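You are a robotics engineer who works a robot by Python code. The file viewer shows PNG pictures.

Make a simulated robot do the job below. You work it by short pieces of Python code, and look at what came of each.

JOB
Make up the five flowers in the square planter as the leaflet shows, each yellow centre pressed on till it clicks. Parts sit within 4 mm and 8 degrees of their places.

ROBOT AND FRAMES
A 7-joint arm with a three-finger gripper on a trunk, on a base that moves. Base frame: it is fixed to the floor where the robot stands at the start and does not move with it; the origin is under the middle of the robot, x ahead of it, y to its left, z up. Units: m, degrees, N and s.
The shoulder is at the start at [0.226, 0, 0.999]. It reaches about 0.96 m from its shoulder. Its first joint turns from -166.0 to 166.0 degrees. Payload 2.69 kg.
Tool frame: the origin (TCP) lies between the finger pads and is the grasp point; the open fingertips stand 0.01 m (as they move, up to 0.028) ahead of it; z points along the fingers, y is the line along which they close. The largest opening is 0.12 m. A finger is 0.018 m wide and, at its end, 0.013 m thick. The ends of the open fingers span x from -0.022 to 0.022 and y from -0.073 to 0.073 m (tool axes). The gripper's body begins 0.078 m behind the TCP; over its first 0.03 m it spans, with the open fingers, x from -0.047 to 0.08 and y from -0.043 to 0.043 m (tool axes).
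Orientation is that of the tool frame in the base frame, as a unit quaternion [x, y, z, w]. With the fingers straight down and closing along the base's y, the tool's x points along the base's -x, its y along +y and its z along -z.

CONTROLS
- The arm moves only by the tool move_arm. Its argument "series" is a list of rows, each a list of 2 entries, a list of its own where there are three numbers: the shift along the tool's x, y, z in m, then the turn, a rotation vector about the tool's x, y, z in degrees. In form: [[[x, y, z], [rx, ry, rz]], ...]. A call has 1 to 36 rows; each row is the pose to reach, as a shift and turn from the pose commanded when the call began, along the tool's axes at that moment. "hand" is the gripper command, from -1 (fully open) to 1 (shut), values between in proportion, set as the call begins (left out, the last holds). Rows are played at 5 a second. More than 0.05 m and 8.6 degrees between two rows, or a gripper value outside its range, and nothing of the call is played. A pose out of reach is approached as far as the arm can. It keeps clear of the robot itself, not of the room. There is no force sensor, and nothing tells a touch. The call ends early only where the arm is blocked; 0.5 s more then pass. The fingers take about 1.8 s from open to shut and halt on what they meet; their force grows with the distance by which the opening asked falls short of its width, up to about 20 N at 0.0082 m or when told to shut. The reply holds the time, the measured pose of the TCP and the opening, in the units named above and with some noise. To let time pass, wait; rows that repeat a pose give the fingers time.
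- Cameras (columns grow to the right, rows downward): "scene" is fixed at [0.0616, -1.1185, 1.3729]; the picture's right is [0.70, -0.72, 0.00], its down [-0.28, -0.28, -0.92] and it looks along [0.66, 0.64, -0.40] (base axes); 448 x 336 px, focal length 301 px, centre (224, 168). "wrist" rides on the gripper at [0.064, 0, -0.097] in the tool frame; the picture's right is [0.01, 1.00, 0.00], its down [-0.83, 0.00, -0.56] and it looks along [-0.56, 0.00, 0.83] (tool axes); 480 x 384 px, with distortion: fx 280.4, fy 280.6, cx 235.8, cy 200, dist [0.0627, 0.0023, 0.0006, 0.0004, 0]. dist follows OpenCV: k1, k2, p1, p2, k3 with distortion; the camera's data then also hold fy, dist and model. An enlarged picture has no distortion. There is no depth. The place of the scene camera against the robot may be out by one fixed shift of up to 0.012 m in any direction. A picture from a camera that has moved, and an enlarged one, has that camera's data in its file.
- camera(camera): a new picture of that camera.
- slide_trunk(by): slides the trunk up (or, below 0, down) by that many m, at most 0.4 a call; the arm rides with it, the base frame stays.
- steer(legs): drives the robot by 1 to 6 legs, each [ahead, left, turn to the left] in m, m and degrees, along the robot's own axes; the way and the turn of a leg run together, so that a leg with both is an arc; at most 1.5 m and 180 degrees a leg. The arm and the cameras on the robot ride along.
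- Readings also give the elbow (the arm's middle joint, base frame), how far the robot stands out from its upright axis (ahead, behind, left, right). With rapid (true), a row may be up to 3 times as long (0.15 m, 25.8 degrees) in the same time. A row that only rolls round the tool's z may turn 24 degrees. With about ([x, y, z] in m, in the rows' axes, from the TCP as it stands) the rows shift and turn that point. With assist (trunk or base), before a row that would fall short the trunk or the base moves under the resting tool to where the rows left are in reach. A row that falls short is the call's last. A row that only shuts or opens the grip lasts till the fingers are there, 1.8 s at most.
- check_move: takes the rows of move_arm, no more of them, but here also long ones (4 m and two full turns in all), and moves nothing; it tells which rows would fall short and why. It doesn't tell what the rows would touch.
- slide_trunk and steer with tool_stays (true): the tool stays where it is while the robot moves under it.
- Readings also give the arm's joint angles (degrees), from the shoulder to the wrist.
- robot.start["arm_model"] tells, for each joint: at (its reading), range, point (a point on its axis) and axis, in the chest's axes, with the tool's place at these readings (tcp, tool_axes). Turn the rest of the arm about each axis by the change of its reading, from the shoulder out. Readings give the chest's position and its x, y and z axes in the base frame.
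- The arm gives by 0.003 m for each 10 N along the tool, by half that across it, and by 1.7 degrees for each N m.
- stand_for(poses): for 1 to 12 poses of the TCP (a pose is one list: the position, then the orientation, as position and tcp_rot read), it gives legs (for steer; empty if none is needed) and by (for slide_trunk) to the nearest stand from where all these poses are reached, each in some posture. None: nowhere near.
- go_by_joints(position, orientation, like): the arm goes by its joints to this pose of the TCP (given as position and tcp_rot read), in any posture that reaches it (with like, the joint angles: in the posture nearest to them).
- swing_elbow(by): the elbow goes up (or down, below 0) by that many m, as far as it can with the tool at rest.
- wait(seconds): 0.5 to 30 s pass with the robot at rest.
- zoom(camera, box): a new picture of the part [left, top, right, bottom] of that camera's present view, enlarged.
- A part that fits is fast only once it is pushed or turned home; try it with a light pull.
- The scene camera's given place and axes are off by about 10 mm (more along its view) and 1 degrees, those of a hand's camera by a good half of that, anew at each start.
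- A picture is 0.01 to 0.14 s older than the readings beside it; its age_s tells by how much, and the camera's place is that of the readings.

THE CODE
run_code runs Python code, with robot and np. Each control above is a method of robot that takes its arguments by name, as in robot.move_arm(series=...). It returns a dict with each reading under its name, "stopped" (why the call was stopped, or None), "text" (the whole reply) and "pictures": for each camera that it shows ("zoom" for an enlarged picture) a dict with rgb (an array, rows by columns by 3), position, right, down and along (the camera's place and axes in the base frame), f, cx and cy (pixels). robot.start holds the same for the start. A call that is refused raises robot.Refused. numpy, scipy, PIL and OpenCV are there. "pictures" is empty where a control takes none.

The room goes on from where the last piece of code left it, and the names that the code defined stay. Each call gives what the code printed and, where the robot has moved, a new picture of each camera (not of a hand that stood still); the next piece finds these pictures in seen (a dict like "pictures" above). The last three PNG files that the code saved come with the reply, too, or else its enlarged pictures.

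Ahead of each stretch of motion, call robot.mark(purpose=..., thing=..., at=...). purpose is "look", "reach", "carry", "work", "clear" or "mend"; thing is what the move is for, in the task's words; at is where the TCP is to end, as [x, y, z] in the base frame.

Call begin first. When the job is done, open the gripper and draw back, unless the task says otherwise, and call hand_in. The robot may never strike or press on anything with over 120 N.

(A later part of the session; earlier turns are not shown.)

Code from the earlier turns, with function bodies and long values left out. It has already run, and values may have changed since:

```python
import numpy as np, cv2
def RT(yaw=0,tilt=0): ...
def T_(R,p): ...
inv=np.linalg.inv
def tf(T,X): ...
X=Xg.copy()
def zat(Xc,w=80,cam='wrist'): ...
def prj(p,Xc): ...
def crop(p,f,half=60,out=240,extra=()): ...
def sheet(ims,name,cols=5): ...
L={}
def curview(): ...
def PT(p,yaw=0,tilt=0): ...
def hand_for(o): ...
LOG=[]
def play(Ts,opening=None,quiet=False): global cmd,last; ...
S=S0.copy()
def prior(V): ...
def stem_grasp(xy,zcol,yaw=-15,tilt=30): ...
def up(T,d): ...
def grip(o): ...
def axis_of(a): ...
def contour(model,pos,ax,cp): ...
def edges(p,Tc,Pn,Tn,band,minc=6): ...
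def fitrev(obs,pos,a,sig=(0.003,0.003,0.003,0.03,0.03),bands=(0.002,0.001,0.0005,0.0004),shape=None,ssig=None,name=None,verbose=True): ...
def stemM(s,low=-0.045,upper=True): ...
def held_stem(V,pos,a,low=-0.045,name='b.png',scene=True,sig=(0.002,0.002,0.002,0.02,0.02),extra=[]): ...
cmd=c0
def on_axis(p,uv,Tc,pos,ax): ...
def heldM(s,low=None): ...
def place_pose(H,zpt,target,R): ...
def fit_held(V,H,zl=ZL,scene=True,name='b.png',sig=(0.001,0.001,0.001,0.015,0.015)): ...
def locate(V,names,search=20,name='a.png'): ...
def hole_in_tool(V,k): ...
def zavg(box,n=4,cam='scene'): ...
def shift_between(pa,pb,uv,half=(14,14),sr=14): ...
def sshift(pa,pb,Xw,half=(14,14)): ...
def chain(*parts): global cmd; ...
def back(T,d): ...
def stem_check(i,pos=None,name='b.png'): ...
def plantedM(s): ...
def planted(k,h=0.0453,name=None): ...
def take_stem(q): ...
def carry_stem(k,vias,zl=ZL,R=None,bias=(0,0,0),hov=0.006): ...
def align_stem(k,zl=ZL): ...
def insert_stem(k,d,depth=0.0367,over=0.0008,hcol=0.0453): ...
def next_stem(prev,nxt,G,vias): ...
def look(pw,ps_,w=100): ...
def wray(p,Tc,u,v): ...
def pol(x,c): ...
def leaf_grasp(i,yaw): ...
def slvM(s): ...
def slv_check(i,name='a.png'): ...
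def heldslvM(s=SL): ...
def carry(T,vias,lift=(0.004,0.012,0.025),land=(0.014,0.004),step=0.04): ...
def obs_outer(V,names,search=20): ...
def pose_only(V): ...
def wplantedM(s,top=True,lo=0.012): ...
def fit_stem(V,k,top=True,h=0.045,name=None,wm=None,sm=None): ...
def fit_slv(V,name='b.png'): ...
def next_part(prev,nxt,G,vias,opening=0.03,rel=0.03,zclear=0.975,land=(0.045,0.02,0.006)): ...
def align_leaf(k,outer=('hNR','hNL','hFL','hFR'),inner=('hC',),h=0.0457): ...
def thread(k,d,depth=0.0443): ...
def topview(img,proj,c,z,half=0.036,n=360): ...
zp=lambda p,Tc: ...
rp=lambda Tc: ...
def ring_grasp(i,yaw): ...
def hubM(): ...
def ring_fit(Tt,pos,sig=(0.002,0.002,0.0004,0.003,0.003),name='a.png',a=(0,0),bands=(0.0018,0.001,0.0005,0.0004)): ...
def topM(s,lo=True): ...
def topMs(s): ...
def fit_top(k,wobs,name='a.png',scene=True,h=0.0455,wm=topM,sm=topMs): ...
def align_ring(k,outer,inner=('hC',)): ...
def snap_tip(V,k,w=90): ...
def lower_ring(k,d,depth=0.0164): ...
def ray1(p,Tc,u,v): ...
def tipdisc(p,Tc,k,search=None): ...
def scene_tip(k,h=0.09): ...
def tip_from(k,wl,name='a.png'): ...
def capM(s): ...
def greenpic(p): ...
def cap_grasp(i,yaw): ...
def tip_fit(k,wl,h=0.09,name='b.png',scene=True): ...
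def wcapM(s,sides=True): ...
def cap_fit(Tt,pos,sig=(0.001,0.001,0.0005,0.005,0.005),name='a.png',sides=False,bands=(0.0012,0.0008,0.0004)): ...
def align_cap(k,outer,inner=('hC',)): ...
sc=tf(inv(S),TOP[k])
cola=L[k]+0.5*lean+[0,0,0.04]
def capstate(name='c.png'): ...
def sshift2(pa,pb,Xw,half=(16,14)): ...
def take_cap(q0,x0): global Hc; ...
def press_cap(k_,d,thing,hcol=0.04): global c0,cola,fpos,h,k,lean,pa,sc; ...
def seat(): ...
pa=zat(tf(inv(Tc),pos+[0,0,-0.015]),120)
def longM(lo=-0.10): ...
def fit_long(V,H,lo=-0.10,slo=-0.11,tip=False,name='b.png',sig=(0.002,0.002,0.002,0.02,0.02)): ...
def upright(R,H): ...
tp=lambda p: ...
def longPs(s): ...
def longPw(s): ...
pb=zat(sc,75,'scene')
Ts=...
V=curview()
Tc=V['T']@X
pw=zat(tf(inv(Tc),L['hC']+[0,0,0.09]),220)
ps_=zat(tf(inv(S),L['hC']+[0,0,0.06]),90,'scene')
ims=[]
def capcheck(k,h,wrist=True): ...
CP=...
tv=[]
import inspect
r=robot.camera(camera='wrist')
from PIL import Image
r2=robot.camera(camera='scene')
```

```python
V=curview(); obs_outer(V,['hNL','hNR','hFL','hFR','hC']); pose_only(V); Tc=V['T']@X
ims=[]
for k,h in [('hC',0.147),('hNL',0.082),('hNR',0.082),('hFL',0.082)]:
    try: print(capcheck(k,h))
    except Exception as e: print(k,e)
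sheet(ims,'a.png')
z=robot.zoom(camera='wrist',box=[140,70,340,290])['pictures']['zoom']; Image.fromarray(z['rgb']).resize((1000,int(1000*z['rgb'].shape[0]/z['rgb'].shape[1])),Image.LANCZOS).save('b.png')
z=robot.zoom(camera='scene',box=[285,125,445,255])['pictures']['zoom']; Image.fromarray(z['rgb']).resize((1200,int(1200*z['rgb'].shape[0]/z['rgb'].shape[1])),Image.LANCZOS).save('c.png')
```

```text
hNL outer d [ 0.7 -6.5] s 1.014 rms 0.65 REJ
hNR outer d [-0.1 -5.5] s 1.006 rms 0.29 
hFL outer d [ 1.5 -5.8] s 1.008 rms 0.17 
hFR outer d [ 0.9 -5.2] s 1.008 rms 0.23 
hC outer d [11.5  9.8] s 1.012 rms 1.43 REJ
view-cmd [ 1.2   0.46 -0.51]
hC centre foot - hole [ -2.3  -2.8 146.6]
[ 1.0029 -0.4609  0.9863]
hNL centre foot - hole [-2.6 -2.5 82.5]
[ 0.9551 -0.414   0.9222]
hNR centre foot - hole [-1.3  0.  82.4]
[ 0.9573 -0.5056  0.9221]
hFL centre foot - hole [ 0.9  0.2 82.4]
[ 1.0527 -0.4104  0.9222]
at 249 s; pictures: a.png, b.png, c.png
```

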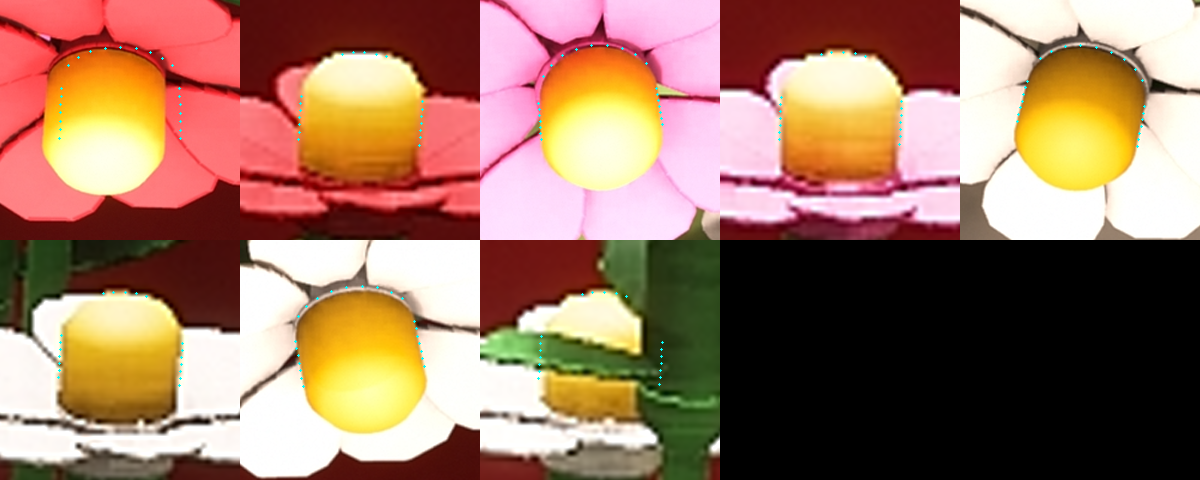

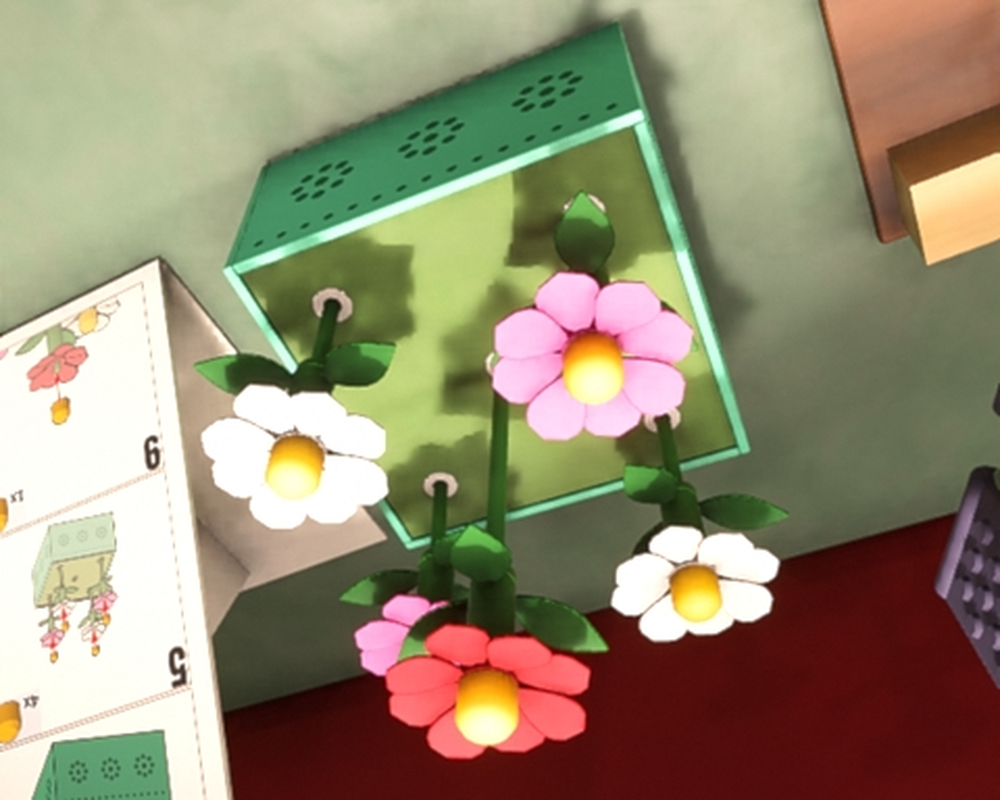

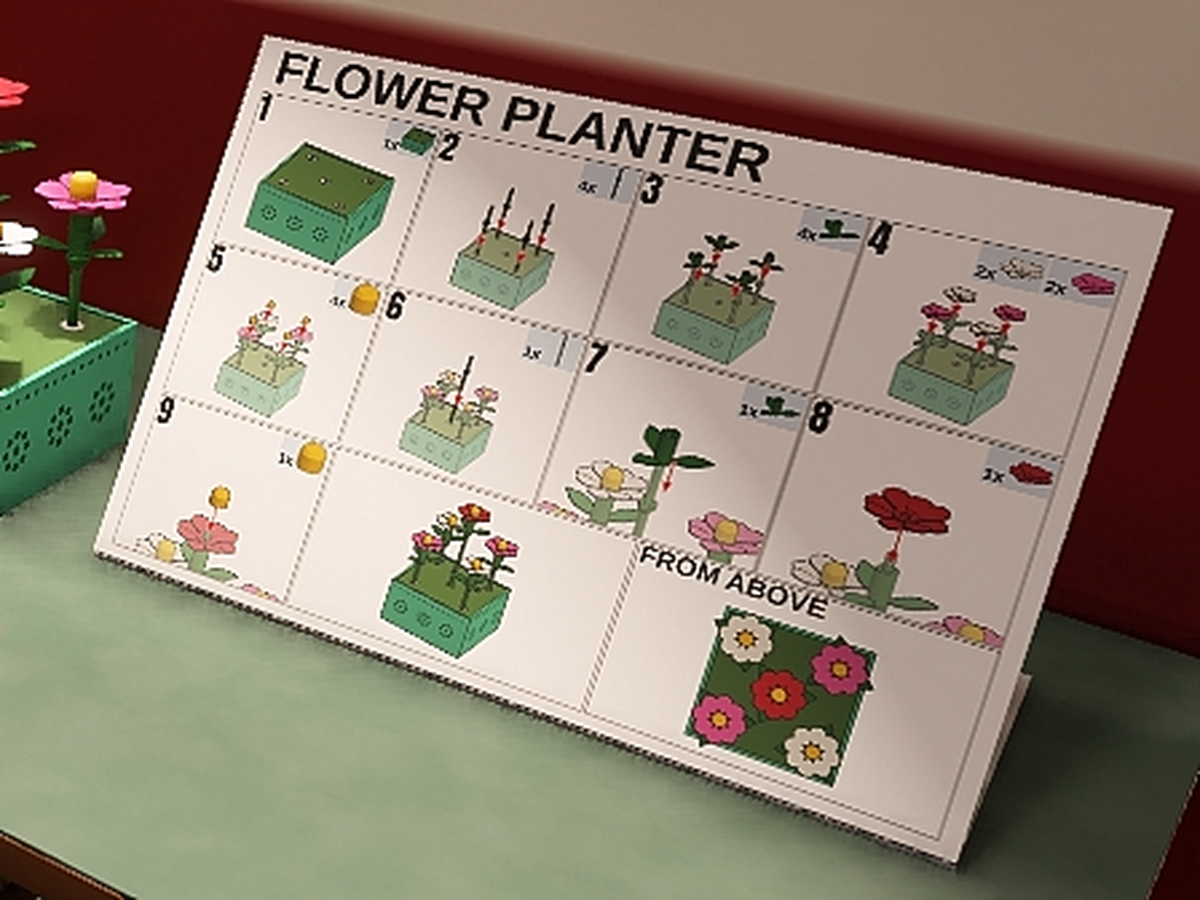

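```python
def capcheck2(k,h,g):
    global ims
    c=L[k]+[g[0],g[1],h]; obs=[]
    obs.append((zat(tf(inv(Tc),c+[0,0,0.006]),80),Tc,[('cyl',0.008,0.001,0.009,7),('arc',0.008,0,-60,60,9)]))
    p=zat(tf(inv(S),c),75,'scene'); p['sig']=0.4; obs.append((p,S,[('cyl',0.008,0.003,0.009,7),('arc',0.0045,0.014,140,220,5)]))
    x=fitrev(obs,c,[0,0],sig=(0.003,0.003,0.001,0.02,0.02),bands=(0.002,0.001,0.0005),verbose=False)
    print(k,'centre foot - hole',((x[:3]-L[k])*1000).round(1),np.degrees(x[3:5]).round(1))
    for p,T_c,m in obs:
        E=prj(p,tf(inv(T_c),contour(m,x[:3],axis_of(x[3:5]),T_c[:3,3])[0])); xc=tf(inv(T_c),x[:3]+[0,0,0.006])
        ims.append(crop(p,dict(c=prj(p,xc)[0],E=np.repeat(E,3,0)),half=0.016*p['f']/xc[2],out=400))
    return x[:3]
ims=[]
pC=capcheck2('hC',0.147,(-0.0042,-0.0042))
pN=capcheck2('hNL',0.082,(-0.0026,-0.0026))
Image.fromarray(np.hstack([np.asarray(i) for i in ims])).save('a.png')
```

```text
hC centre foot - hole [ -4.2  -4.1 147.5] [-0.1 -1.4]
hNL centre foot - hole [-2.4 -2.3 82.4] [-1.  -1.4]
at 249 s; pictures: a.png
```

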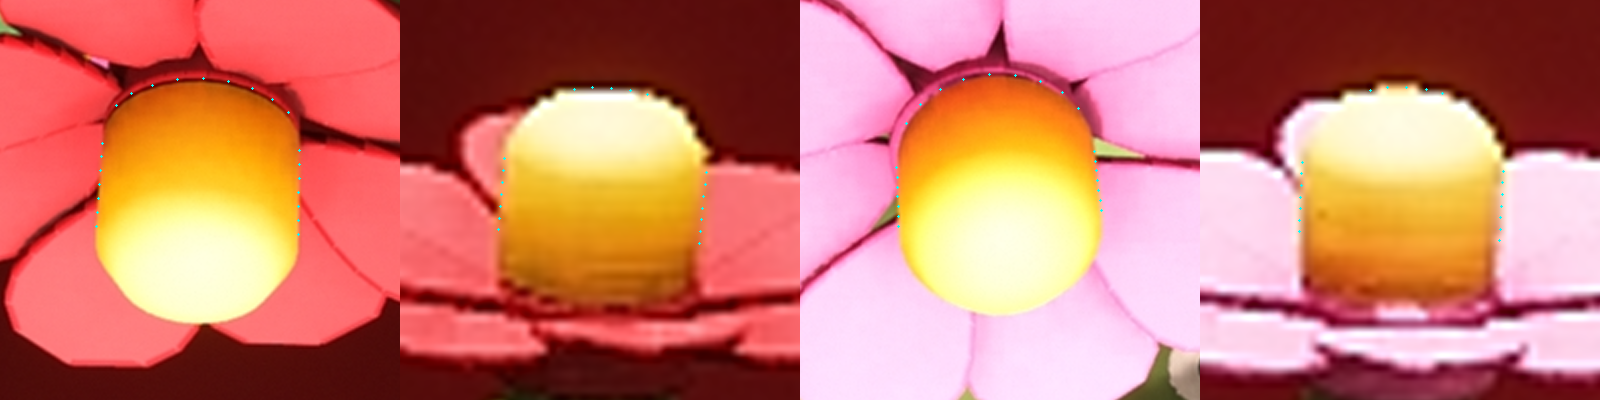

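```python
import types
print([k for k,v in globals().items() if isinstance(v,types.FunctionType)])
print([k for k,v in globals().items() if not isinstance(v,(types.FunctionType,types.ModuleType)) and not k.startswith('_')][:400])
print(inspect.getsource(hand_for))
for c,l in LOG[-14:]:
    print(l['time'],c[:3,3].round(4),l['position'],l['opening'],l['joint angles'])
z=robot.zoom(camera='scene',box=[195,60,325,190])['pictures']['zoom']; Image.fromarray(z['rgb']).resize((1000,int(1000*z['rgb'].shape[0]/z['rgb'].shape[1])),Image.LANCZOS).save('c.png')
```

```text
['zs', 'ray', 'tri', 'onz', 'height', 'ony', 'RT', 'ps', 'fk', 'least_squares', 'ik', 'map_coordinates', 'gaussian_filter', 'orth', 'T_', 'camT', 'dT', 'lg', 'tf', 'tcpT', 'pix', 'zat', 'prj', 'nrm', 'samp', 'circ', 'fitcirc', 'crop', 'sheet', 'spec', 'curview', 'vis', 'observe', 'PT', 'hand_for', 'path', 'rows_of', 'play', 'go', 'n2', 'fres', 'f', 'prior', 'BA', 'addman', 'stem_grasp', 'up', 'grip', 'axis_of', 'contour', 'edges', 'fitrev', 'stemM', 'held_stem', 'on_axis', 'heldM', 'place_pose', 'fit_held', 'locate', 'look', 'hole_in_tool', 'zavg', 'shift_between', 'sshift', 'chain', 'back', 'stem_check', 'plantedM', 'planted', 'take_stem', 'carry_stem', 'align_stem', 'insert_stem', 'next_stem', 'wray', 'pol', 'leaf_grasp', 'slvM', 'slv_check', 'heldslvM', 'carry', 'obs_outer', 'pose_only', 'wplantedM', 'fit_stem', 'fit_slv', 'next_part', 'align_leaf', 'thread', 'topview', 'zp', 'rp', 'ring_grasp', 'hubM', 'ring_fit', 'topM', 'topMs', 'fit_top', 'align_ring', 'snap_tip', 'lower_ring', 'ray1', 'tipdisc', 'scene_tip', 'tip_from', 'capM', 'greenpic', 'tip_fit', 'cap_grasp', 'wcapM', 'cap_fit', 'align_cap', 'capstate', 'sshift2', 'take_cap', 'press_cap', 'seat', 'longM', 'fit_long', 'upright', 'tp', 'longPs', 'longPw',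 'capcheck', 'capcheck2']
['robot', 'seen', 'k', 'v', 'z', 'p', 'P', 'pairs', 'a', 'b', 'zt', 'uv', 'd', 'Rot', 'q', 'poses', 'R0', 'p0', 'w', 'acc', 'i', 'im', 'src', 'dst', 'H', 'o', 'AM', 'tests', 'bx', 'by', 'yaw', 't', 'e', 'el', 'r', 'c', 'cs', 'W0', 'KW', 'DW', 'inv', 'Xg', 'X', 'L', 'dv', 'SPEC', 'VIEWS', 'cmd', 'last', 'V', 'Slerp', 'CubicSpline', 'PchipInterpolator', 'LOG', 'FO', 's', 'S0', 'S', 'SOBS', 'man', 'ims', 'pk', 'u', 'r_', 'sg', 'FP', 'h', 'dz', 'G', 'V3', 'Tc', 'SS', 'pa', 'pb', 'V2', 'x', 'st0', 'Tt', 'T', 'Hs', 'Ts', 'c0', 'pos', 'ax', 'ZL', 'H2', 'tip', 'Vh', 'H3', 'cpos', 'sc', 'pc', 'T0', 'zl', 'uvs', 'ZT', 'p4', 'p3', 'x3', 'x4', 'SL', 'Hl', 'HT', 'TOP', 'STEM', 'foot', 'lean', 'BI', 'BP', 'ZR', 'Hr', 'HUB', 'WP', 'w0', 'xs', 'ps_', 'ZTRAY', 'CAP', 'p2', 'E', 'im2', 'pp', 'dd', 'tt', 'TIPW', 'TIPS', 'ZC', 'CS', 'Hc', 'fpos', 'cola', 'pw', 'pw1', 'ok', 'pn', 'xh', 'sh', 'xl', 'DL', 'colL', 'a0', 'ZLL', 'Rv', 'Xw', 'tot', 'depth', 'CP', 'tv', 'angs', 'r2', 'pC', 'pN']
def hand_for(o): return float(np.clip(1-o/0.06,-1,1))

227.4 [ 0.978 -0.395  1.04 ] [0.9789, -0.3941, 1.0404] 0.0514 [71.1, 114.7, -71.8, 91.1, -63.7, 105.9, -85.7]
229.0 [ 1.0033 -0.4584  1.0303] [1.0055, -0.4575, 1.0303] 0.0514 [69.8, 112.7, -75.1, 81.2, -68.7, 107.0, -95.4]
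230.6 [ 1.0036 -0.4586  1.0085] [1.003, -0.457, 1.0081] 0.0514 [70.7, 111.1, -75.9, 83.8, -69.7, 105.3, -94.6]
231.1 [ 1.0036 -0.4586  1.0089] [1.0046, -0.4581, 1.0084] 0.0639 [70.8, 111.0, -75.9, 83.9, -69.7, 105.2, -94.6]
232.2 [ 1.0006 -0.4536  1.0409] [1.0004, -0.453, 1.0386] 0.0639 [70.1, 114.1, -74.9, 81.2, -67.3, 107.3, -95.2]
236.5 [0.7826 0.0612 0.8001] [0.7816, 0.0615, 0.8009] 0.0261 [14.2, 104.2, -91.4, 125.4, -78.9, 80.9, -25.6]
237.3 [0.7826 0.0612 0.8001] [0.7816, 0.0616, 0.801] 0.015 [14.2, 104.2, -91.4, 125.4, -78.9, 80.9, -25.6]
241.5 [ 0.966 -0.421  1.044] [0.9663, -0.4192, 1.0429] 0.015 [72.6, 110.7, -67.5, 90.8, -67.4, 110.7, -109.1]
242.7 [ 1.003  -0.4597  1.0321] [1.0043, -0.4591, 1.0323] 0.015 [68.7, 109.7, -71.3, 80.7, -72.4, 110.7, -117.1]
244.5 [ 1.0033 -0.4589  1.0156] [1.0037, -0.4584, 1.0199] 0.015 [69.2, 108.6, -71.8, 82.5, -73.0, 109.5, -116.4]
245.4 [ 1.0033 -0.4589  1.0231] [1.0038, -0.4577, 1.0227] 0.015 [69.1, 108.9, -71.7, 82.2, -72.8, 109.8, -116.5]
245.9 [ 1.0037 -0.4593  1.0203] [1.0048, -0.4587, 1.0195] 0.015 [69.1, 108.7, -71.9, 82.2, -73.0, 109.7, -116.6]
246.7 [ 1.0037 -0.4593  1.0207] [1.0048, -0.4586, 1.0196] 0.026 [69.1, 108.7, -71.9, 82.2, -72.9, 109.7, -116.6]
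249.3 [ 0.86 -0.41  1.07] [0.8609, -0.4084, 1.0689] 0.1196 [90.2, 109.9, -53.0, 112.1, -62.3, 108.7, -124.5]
at 249 s; pictures: c.png
```

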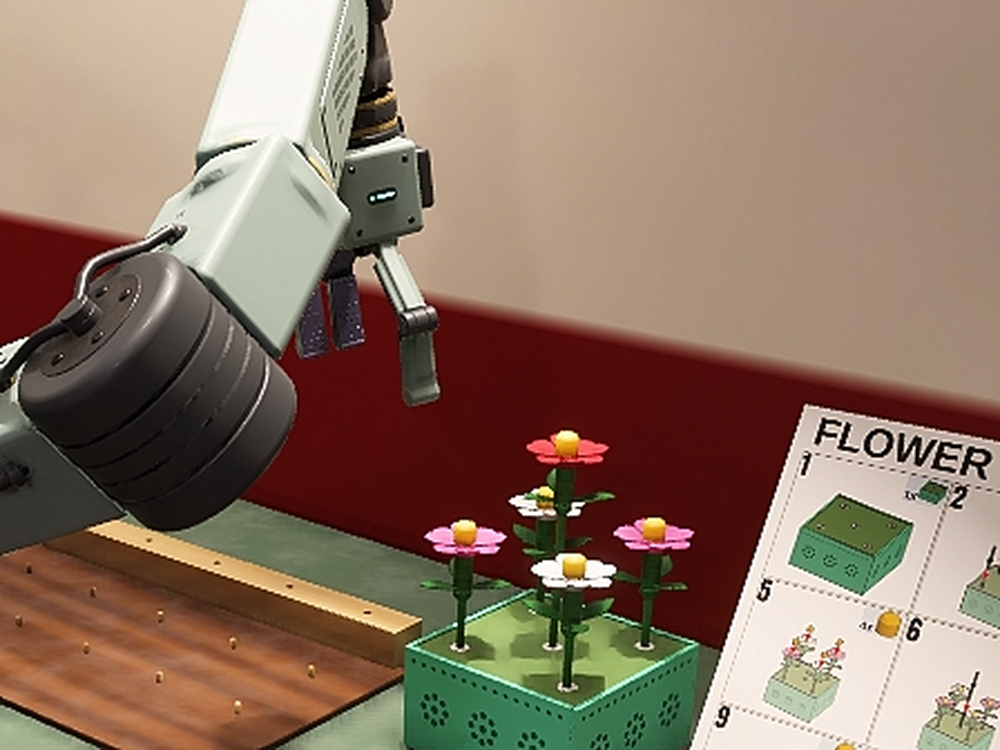

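```python
Rn=RT(-44.4,0); ydir=Rn[:,1]; print('closing axis',ydir)
bias=np.array([0.001,0.0007,-0.0005])
def nudge_pose(k,zfoot,tgt):
    c=np.r_[L[k][:2],zfoot]+ydir*tgt
    return T_(Rn,c-Rn@np.array([0,-0.0014,0.0335])-bias)
TN=nudge_pose('hNL',0.9222,0.0016); print(TN[:3,3])
robot.mark(purpose='mend',thing='near-left flower leaning in its hole',at=TN[:3,3].round(4).tolist())
Ts=chain(([up(TN,np.array([-0.012,0.010,0.04])),up(TN,0.016)],dict(step=0.03,astep=5)),[up(TN,0.007),up(TN,0.002),TN])
r=play(Ts,0.044)
def state(k,guess,names,name='a.png'):
    global Tc
    V=curview(); obs_outer(V,names); pose_only(V); Tc=V['T']@X
    q,x=cap_fit(V['T'],guess,sig=(0.002,0.002,0.0004,0.02,0.02),name=name,sides=True,bands=(0.002,0.001,0.0005))
    d=x[:3]-L[k]; print('foot-hole',(d*1000).round(2),'along',round(d@ydir*1000,2),'across',round(d@Rn[:,0]*1000,2))
    return V,q,x
V,q,x=state('hNL',pN,['hNL','hNR','hFL','hFR','hC'])
pre=zat(tf(inv(Tc),pN),170); Image.fromarray(pre['rgb']).save('b.png')
z=robot.zoom(camera='scene',box=[225,100,305,180])['pictures']['zoom']; Image.fromarray(z['rgb']).resize((900,int(900*z['rgb'].shape[0]/z['rgb'].shape[1])),Image.LANCZOS).save('c.png')
```

```text
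closing axis [0.6997 0.7145 0.    ]
[ 0.9588 -0.4101  0.9562]
t 251.6 pos [0.9591, -0.4079, 0.955] err mm [ 0.3  2.2 -1.2] deg [ 0.09  0.21 -0.12] open 0.044 q [76.6, 108.2, -75.6, 102.0, -68.8, 99.7, -106.1] elbow [ 0.64 -0.55  1.12] trunk 0.037
hNL outer d [-0.6 -3.1] s 1.004 rms 0.25 
hNR outer d [-0.3 22.3] s 0.865 rms 1.39 REJ
hFL outer d [16.2 -4.1] s 1.018 rms 1.51 REJ
hFR outer d [-1.5 -2.9] s 1.007 rms 0.32 
hC outer d [21.  10.7] s 0.955 rms 1.29 REJ
view-cmd [ 0.88  1.01 -0.54]
 fit pos [ 955.21 -413.88  922.34] tilt deg [-0.74 -1.05] shape [] sd [0.1  0.11 0.28] n 36 med 0.33 out 0.06
cap foot in tool [-0.2651 -6.5252 33.3241]
foot-hole [-2.47 -2.36 82.61] along -3.41 across 0.12
at 252 s; pictures: scene, wrist, a.png, b.png, c.png
```

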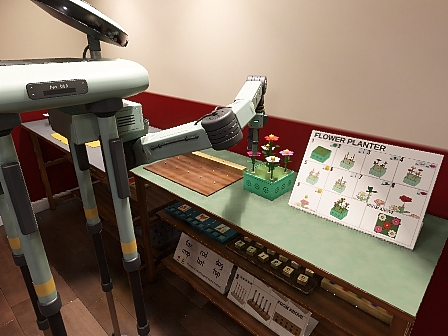

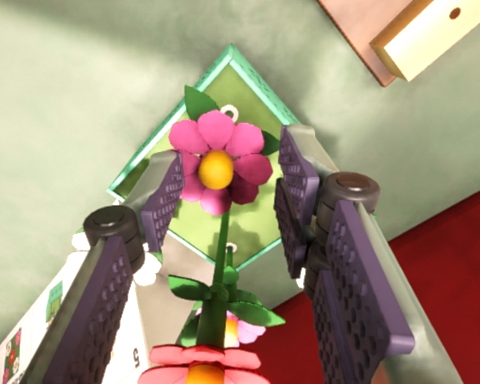

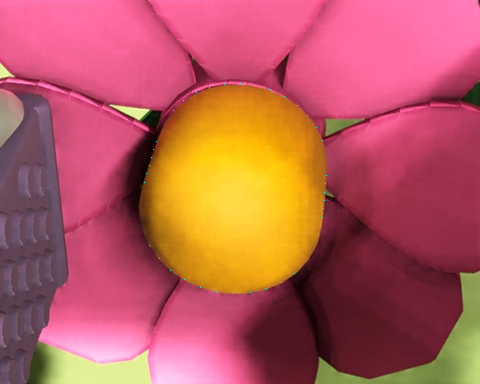

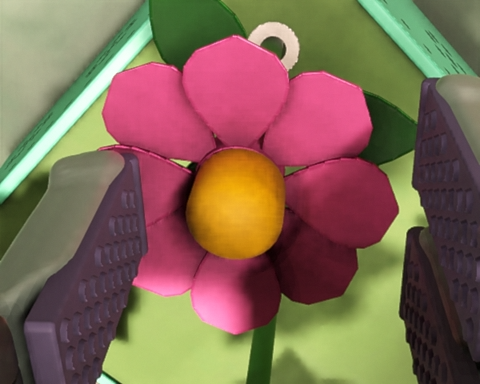

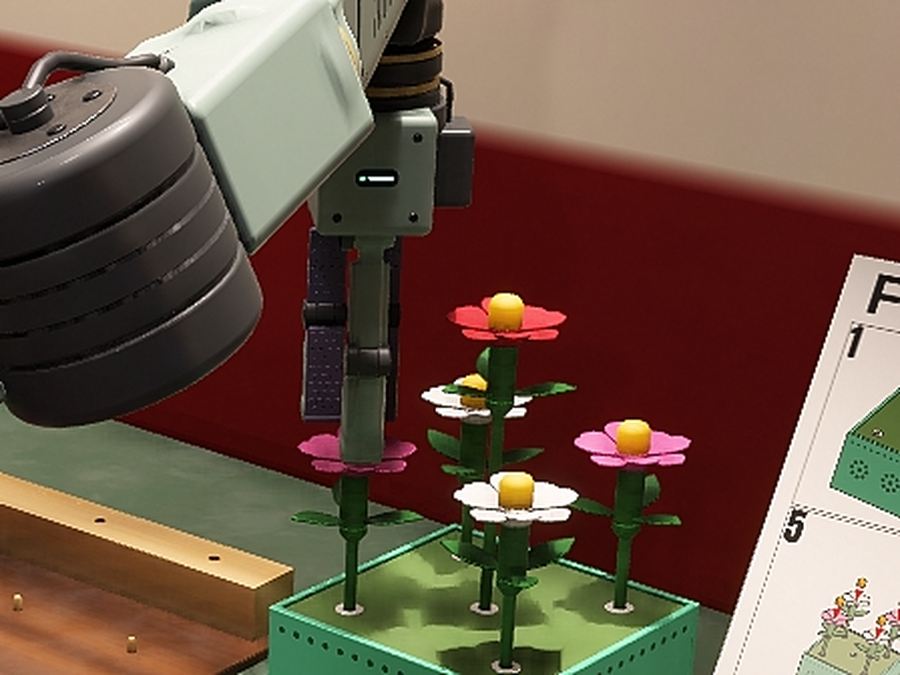

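```python
r=grip(0.020)
V,q,x=state('hNL',pN+ydir*0.005,['hNL','hFR'])
post=zat(tf(inv(Tc),pN),170); Image.fromarray(np.hstack([pre['rgb'],post['rgb']])).save('b.png')
```

```text
t 252.3 pos [0.9591, -0.408, 0.955] err mm [ 0.3  2.1 -1.2] deg [ 0.09  0.21 -0.12] open 0.0202 q [76.6, 108.2, -75.6, 102.0, -68.8, 99.7, -106.1] elbow [ 0.64 -0.55  1.12] trunk 0.037
hNL outer d [ 0.2 -2.9] s 1.000 rms 0.45 
hFR outer d [-0.8 -2.1] s 1.010 rms 0.31 
view-cmd [ 0.84  0.87 -0.7 ]
 fit pos [ 956.48 -409.31  926.62] tilt deg [1.21 1.44] shape [] sd [0.17 0.26 0.72] n 36 med 0.87 out 0.36
cap foot in tool [ 2.0987 -2.251  28.8831]
foot-hole [-1.21  2.21 86.9 ] along 0.73 across 2.41
at 252 s; pictures: scene, wrist, a.png, b.png
```

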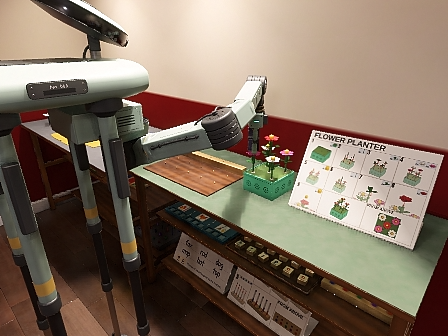

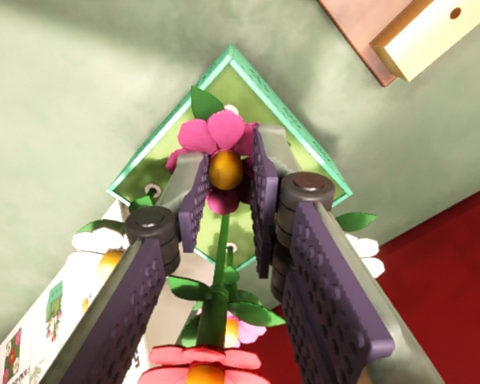

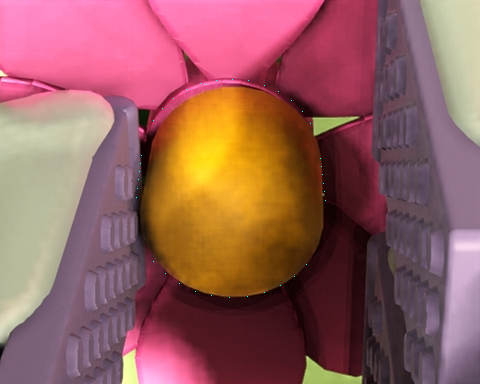

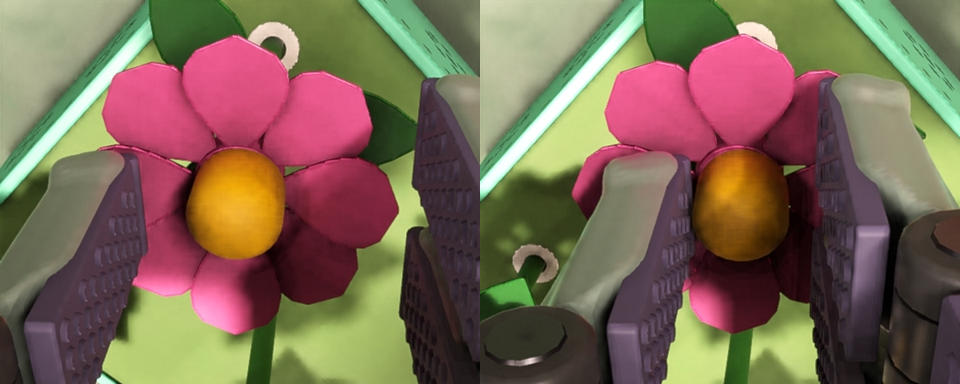

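```python
import cv2
def flower_shift(pre,post,c,Tc,boxes):
    xc=tf(inv(Tc),c); mmpp=xc[2]/pre['f']*1000
    def g(p):
        a=p['rgb'].astype(np.float32); a=a[...,0]/(a.sum(2)+20)
        return np.hypot(cv2.Sobel(cv2.GaussianBlur(a,(0,0),1.2),cv2.CV_32F,1,0),cv2.Sobel(cv2.GaussianBlur(a,(0,0),1.2),cv2.CV_32F,0,1))
    A,B=g(pre),g(post)
    for (l,t,r_,b_) in boxes:
        l0=max(l-10,0); t0=max(t-15,0)
        m=cv2.matchTemplate(B[t0:b_+15,l0:r_+70],A[t:b_,l:r_],cv2.TM_CCOEFF_NORMED); _,mx,_,(u,v)=cv2.minMaxLoc(m)
        print('px',u+l0-l,v+t0-t,'mm',round((u+l0-l)*mmpp,2),round((v+t0-t)*mmpp,2),'score',round(mx,2))
flower_shift(pre,post,pN+[0,0,0.002],Tc,[(100,55,190,130),(200,135,280,175),(195,225,280,270),(190,285,285,340)])
print(pre['f'],pre['cx'],post['cx'])
```

```text
px 24 -1 mm 4.14 -0.17 score 0.81
px 22 0 mm 3.79 0.0 score 0.6
px 21 2 mm 3.62 0.34 score 0.62
px 18 -1 mm 3.1 -0.17 score 0.83
797.3 292.5 289.6
at 252 s; pictures: none, as the robot has not moved
```

```python
r=grip(0.018)
def zsame(p0box): return robot.zoom(camera='wrist',box=p0box)['pictures']['zoom']
post2=zat(tf(inv(Tc),pN),170); print(post2['cx'],post2['cy'],pre['cy'])
flower_shift(pre,post2,pN+[0,0,0.002],Tc,[(100,55,190,130),(200,135,280,175),(195,225,280,270),(190,285,285,340)])
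Image.fromarray(np.hstack([pre['rgb'],post2['rgb']])).resize((1600,640),Image.LANCZOS).save('b.png')
```

```text
t 253.2 pos [0.9591, -0.408, 0.955] err mm [ 0.3  2.1 -1.2] deg [ 0.09  0.21 -0.12] open 0.018 q [76.6, 108.2, -75.6, 102.0, -68.8, 99.7, -106.1] elbow [ 0.64 -0.55  1.12] trunk 0.037
289.6 290.2 290.2
px 30 -4 mm 5.17 -0.69 score 0.77
px 27 -4 mm 4.66 -0.69 score 0.59
px 28 -1 mm 4.83 -0.17 score 0.63
px 24 -3 mm 4.14 -0.52 score 0.77
at 253 s; pictures: scene, wrist, b.png
```

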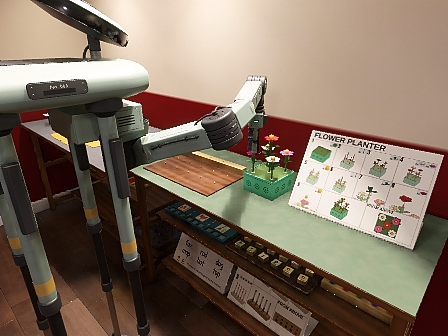

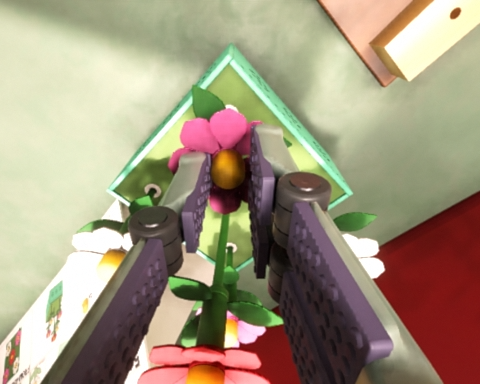

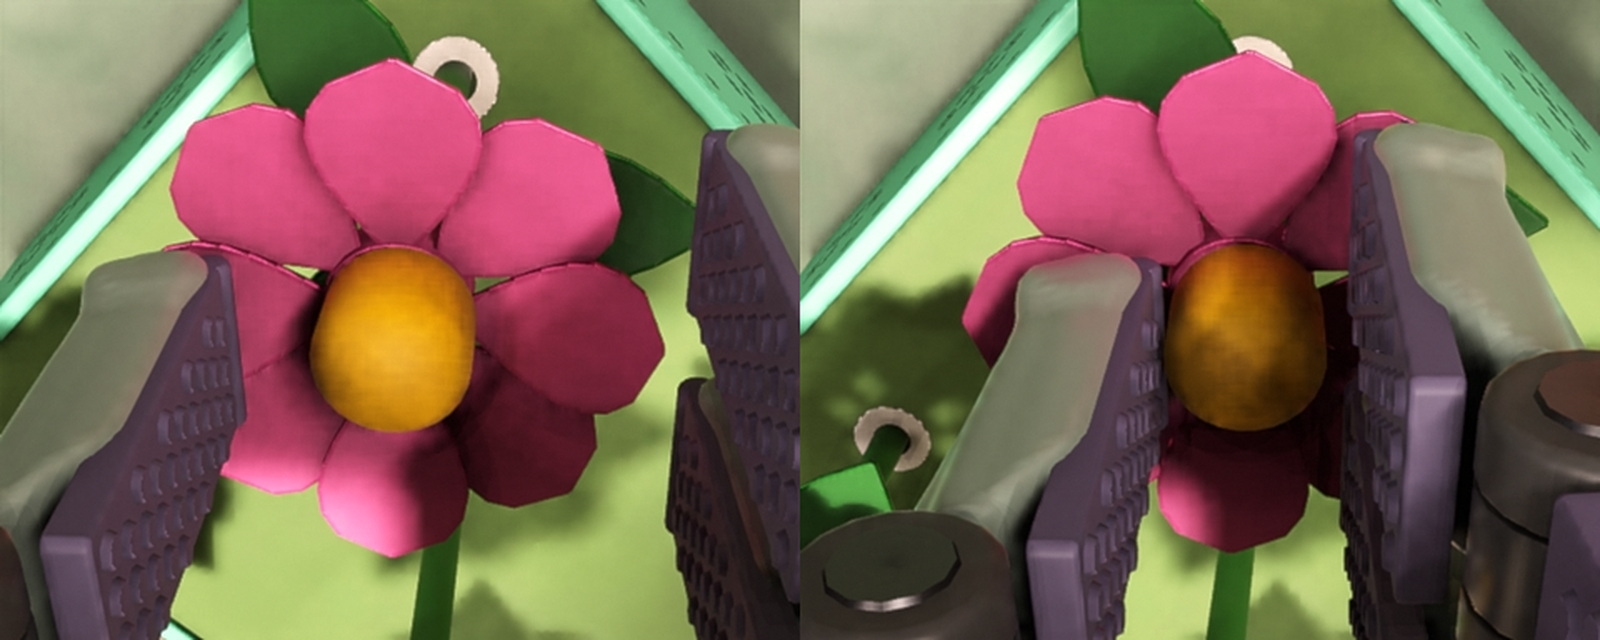

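```python
robot.mark(purpose='clear',thing='near-left flower',at=cmd[:3,3].round(4).tolist())
r=grip(0.044)
V,q,x=state('hNL',pN+ydir*0.005,['hFR'])
post3=zat(tf(inv(Tc),pN),170); print(post3['cx'],post3['cy'])
flower_shift(pre,post3,pN+[0,0,0.002],Tc,[(100,55,190,130),(200,135,280,175),(195,225,280,270),(190,285,285,340)])
Image.fromarray(np.hstack([pre['rgb'],post3['rgb']])).resize((1600,640),Image.LANCZOS).save('b.png')
```

```text
t 254.2 pos [0.9591, -0.408, 0.955] err mm [ 0.3  2.1 -1.2] deg [ 0.09  0.21 -0.12] open 0.0441 q [76.6, 108.2, -75.6, 102.0, -68.8, 99.7, -106.1] elbow [ 0.64 -0.55  1.12] trunk 0.037
hFR outer d [-0.7 -2.3] s 1.005 rms 0.29 
view-cmd [ 0.82  1.04 -0.57]
 fit pos [ 956.09 -409.94  922.06] tilt deg [-0.7  0.6] shape [] sd [0.08 0.09 0.26] n 36 med 0.16 out 0.08
cap foot in tool [ 1.7955 -3.0708 33.5759]
foot-hole [-1.59  1.58 82.34] along 0.02 across 2.24
292.5 290.2
px 18 -15 mm 3.11 -2.59 score 0.65
px 20 -13 mm 3.45 -2.25 score 0.73
px 20 -11 mm 3.45 -1.9 score 0.72
px 16 -10 mm 2.76 -1.73 score 0.84
at 254 s; pictures: scene, wrist, a.png, b.png
```

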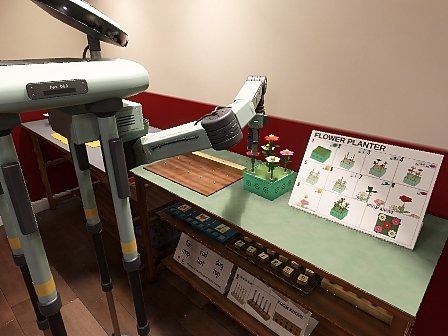

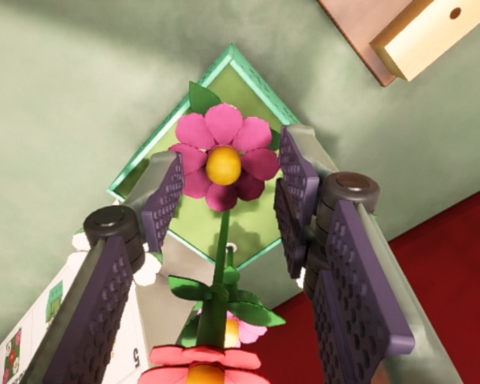

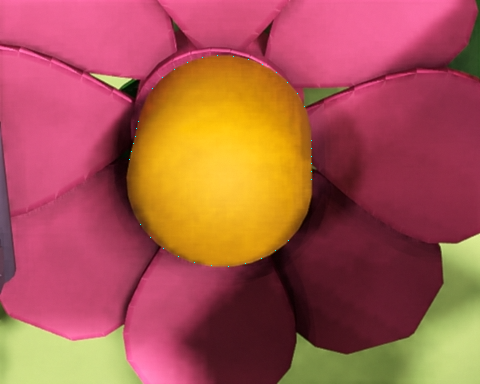

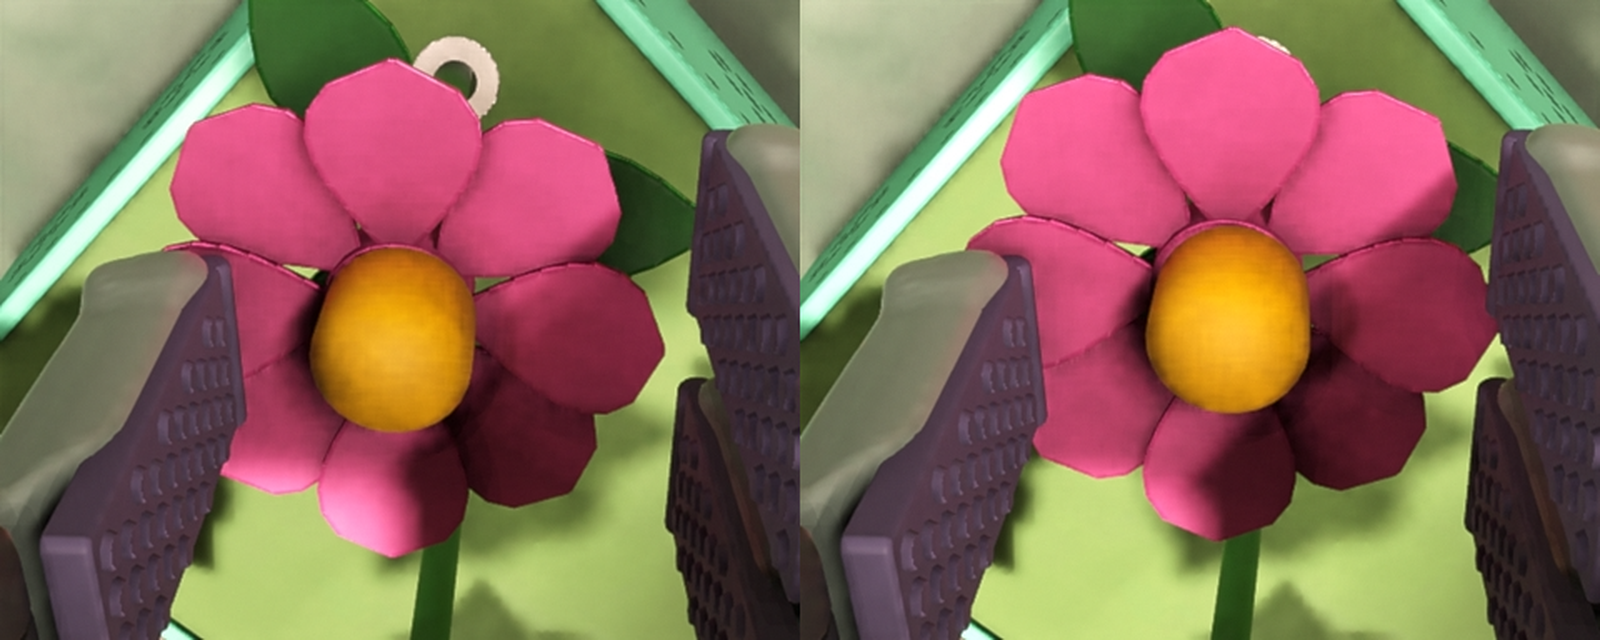

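```python
bias=np.array([0.001,0.0008,-0.0006])
c=np.r_[L['hC'][:2],0.9868]+ydir*0.00245
TC_=T_(Rn,c-Rn@np.array([0,-0.0024,0.0335])-bias); print(TC_[:3,3])
robot.mark(purpose='mend',thing='tall red flower leaning in its hole',at=TC_[:3,3].round(4).tolist())
c1=cmd.copy(); c1[:3,3]=cmd[:3,3]+Rn[:,0]*0.003; c1[2,3]=1.044
Ts=chain([up(cmd,0.008)],([c1,up(TC_,0.018)],dict(step=0.028,blend=0.016)),[up(TC_,0.007),up(TC_,0.002),TC_])
for T in Ts: print(T[:3,3].round(4))
r=play(Ts,0.0475)
V,q,x=state('hC',pC,['hNL','hNR','hFL','hFR','hC'])
pC0=x[:3].copy()
pre=zat(tf(inv(Tc),pC),170); Image.fromarray(pre['rgb']).resize((960,768),Image.LANCZOS).save('b.png')
z=robot.zoom(camera='scene',box=[225,100,305,180])['pictures']['zoom']; Image.fromarray(z['rgb']).resize((900,int(900*z['rgb'].shape[0]/z['rgb'].shape[1])),Image.LANCZOS).save('c.png')
```

```text
[ 1.0076 -0.4554  1.0209]
[ 0.9588 -0.4101  0.9642]
[ 0.9584 -0.4097  0.9779]
[ 0.9577 -0.4091  1.0028]
[ 0.9571 -0.4084  1.0278]
[ 0.9639 -0.4147  1.0421]
[ 0.9812 -0.4309  1.0415]
[ 0.9994 -0.4478  1.0397]
[ 1.0076 -0.4554  1.0389]
[ 1.0076 -0.4554  1.0279]
[ 1.0076 -0.4554  1.0229]
[ 1.0076 -0.4554  1.0209]
t 256.7 pos [1.0085, -0.4553, 1.0211] err mm [0.9 0.1 0.2] deg [ 0.09  0.21 -0.12] open 0.0471 q [69.3, 112.1, -75.8, 81.6, -69.2, 106.4, -117.6] elbow [ 0.67 -0.53  1.14] trunk 0.037
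hNR outer d [-1.5  2.9] s 0.987 rms 0.39 
hFL outer d [-1.6 -1.3] s 0.899 rms 0.60 REJ
hFR outer d [19.2 20.4] s 0.925 rms 1.26 REJ
hC outer d [-2.8  3.1] s 0.999 rms 0.25 
view-cmd [ 0.75  0.58 -0.16]
 fit pos [1001.14 -462.5   987.21] tilt deg [-1.19 -1.36] shape [] sd [0.08 0.1  0.26] n 36 med 0.22 out 0.08
cap foot in tool [ -0.2557 -10.4847  33.5388]
foot-hole [ -4.1   -4.4  147.45] along -6.01 across -0.15
at 257 s; pictures: scene, wrist, a.png, b.png, c.png
```

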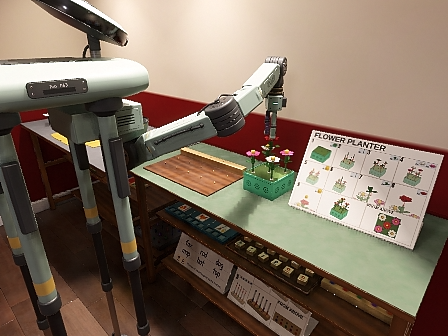

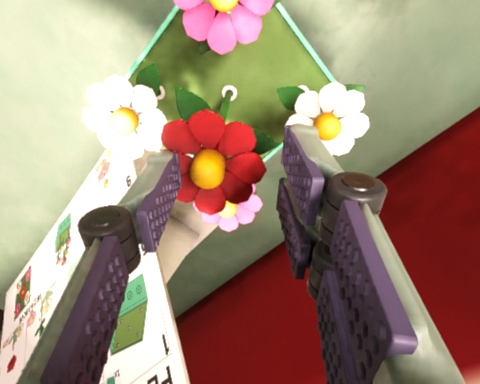

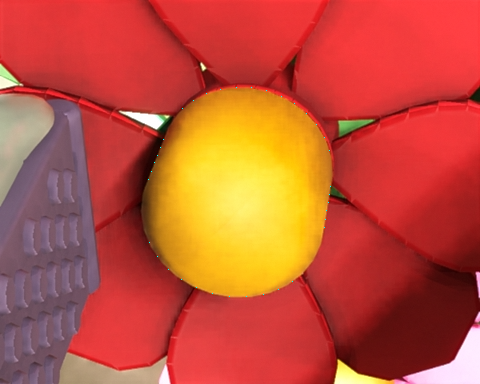

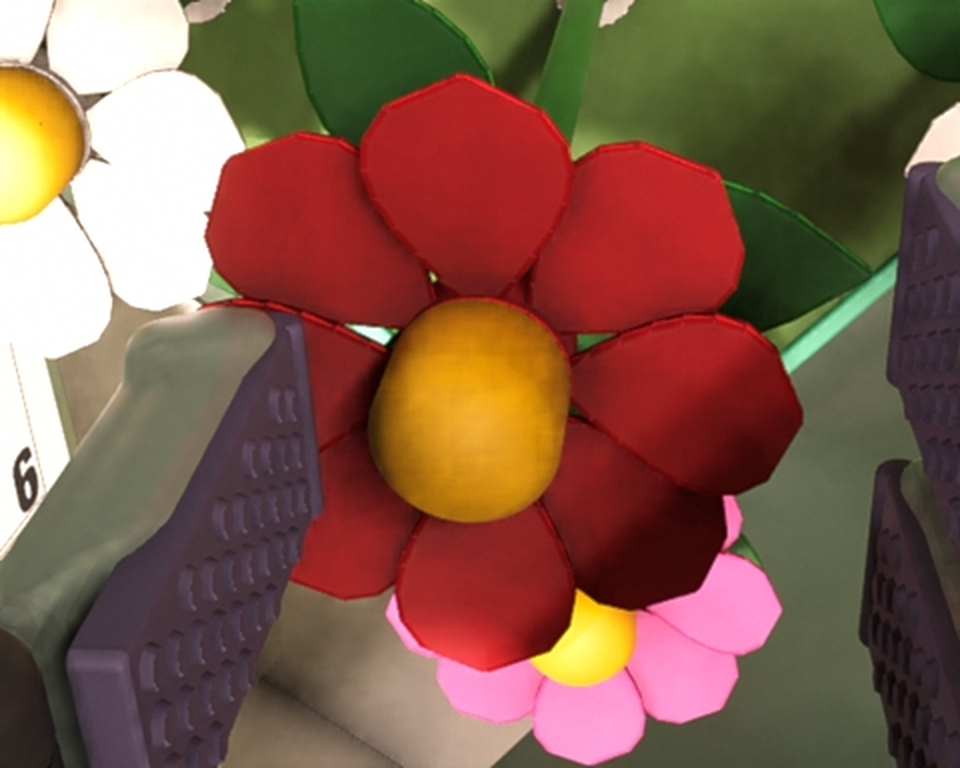

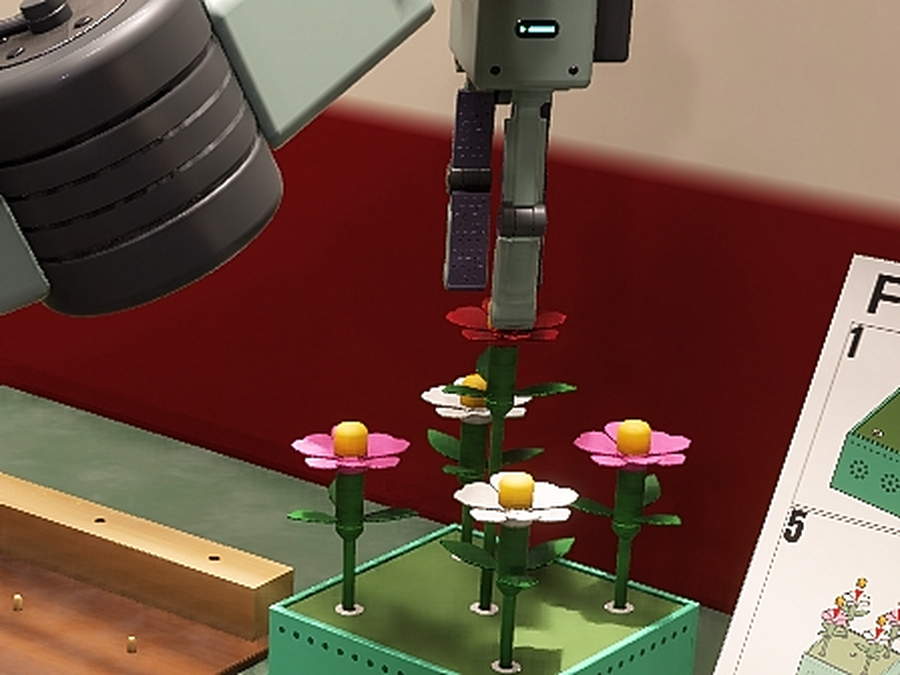

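```python
r=grip(0.0196)
post=zat(tf(inv(Tc),pC),170); print(pre['cx'],pre['cy'],post['cx'],post['cy'])
flower_shift(pre,post,pC+[0,0,0.002],Tc,[(100,60,190,130),(200,135,280,175),(195,225,280,270),(195,285,290,340)])
Image.fromarray(np.hstack([pre['rgb'],post['rgb']])).resize((1600,640),Image.LANCZOS).save('b.png')
```

```text
t 257.7 pos [1.0085, -0.4552, 1.0209] err mm [0.9 0.2 0. ] deg [ 0.09  0.21 -0.12] open 0.0193 q [69.3, 112.1, -75.8, 81.6, -69.2, 106.4, -117.6] elbow [ 0.67 -0.53  1.14] trunk 0.037
314.9 293.0 314.9 293.0
px 50 -1 mm 8.62 -0.17 score 0.82
px 52 0 mm 8.97 0.0 score 0.48
px 50 -1 mm 8.62 -0.17 score 0.53
px 43 -1 mm 7.41 -0.17 score 0.92
at 258 s; pictures: scene, wrist, b.png
```

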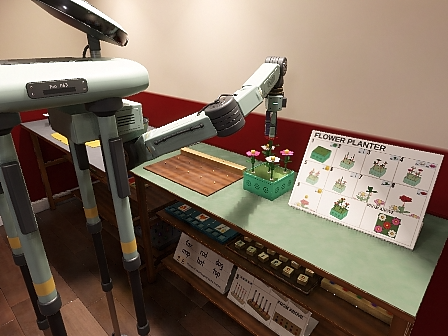

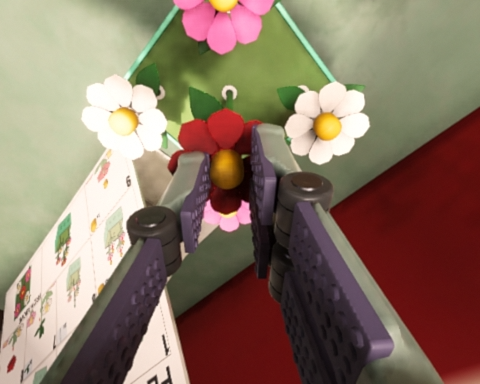

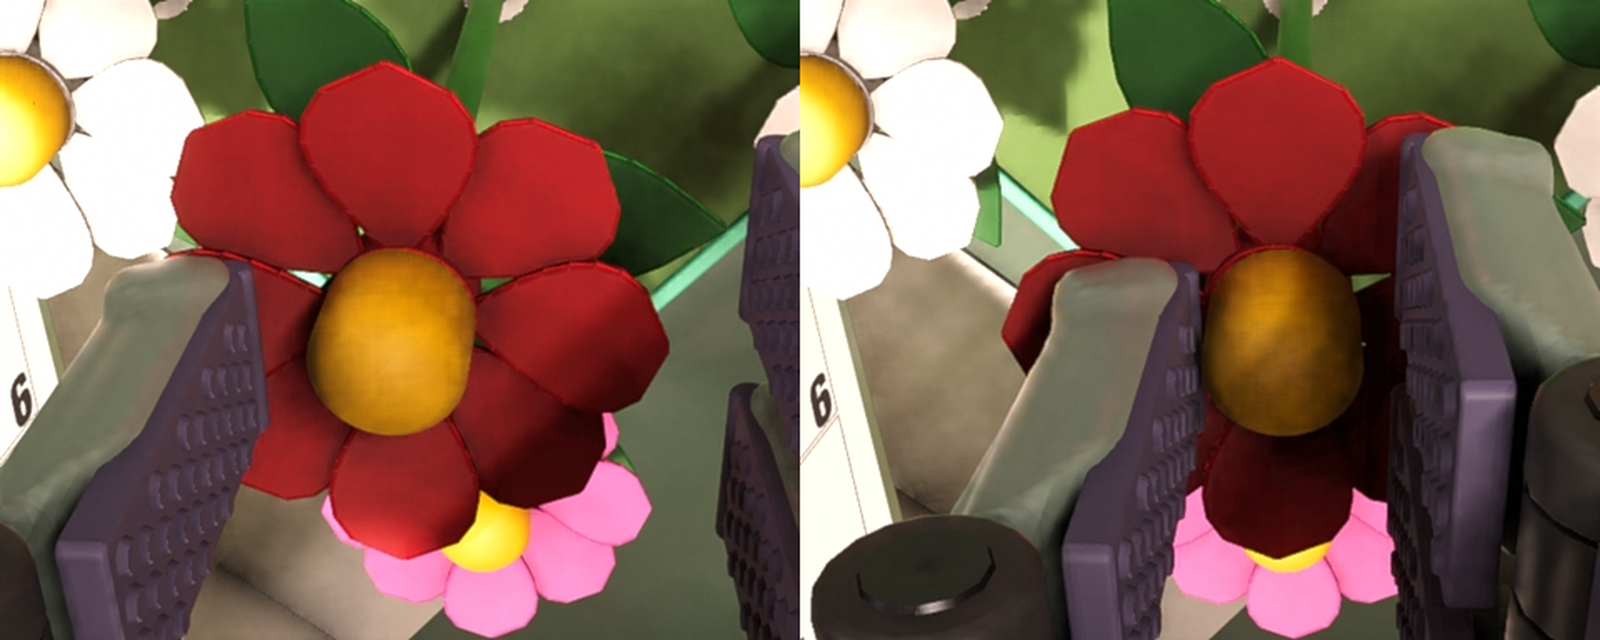

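```python
robot.mark(purpose='clear',thing='tall red flower',at=cmd[:3,3].round(4).tolist())
r=grip(0.05)
V,q,x=state('hC',pC+ydir*0.0084,['hNR','hC'])
post3=zat(tf(inv(Tc),pC),170); print(post3['cx'],post3['cy'])
flower_shift(pre,post3,pC+[0,0,0.002],Tc,[(100,60,190,130),(200,135,280,175),(195,225,280,270),(195,285,290,340)])
Image.fromarray(np.hstack([pre['rgb'],post3['rgb']])).resize((1600,640),Image.LANCZOS).save('b.png')
```

```text
t 259.1 pos [1.0085, -0.4552, 1.0209] err mm [0.9 0.2 0. ] deg [ 0.09  0.21 -0.12] open 0.0501 q [69.3, 112.1, -75.8, 81.6, -69.2, 106.4, -117.6] elbow [ 0.67 -0.53  1.14] trunk 0.037
hNR outer d [-1.9  3.1] s 0.982 rms 0.41 
hC outer d [-3.1  2.6] s 0.998 rms 0.20 
view-cmd [ 0.82  0.61 -0.31]
 fit pos [1007.27 -455.93  987.3 ] tilt deg [0.76 0.35] shape [] sd [0.07 0.08 0.23] n 36 med 0.09 out 0.00
cap foot in tool [-0.003  -1.5789 33.2957]
foot-hole [  2.03   2.17 147.54] along 2.97 across 0.07
314.9 293.0
px 50 -1 mm 8.61 -0.17 score 0.82
px 52 0 mm 8.96 0.0 score 0.49
px 44 -1 mm 7.58 -0.17 score 0.51
px 43 -1 mm 7.41 -0.17 score 0.91
at 259 s; pictures: scene, wrist, a.png, b.png
```

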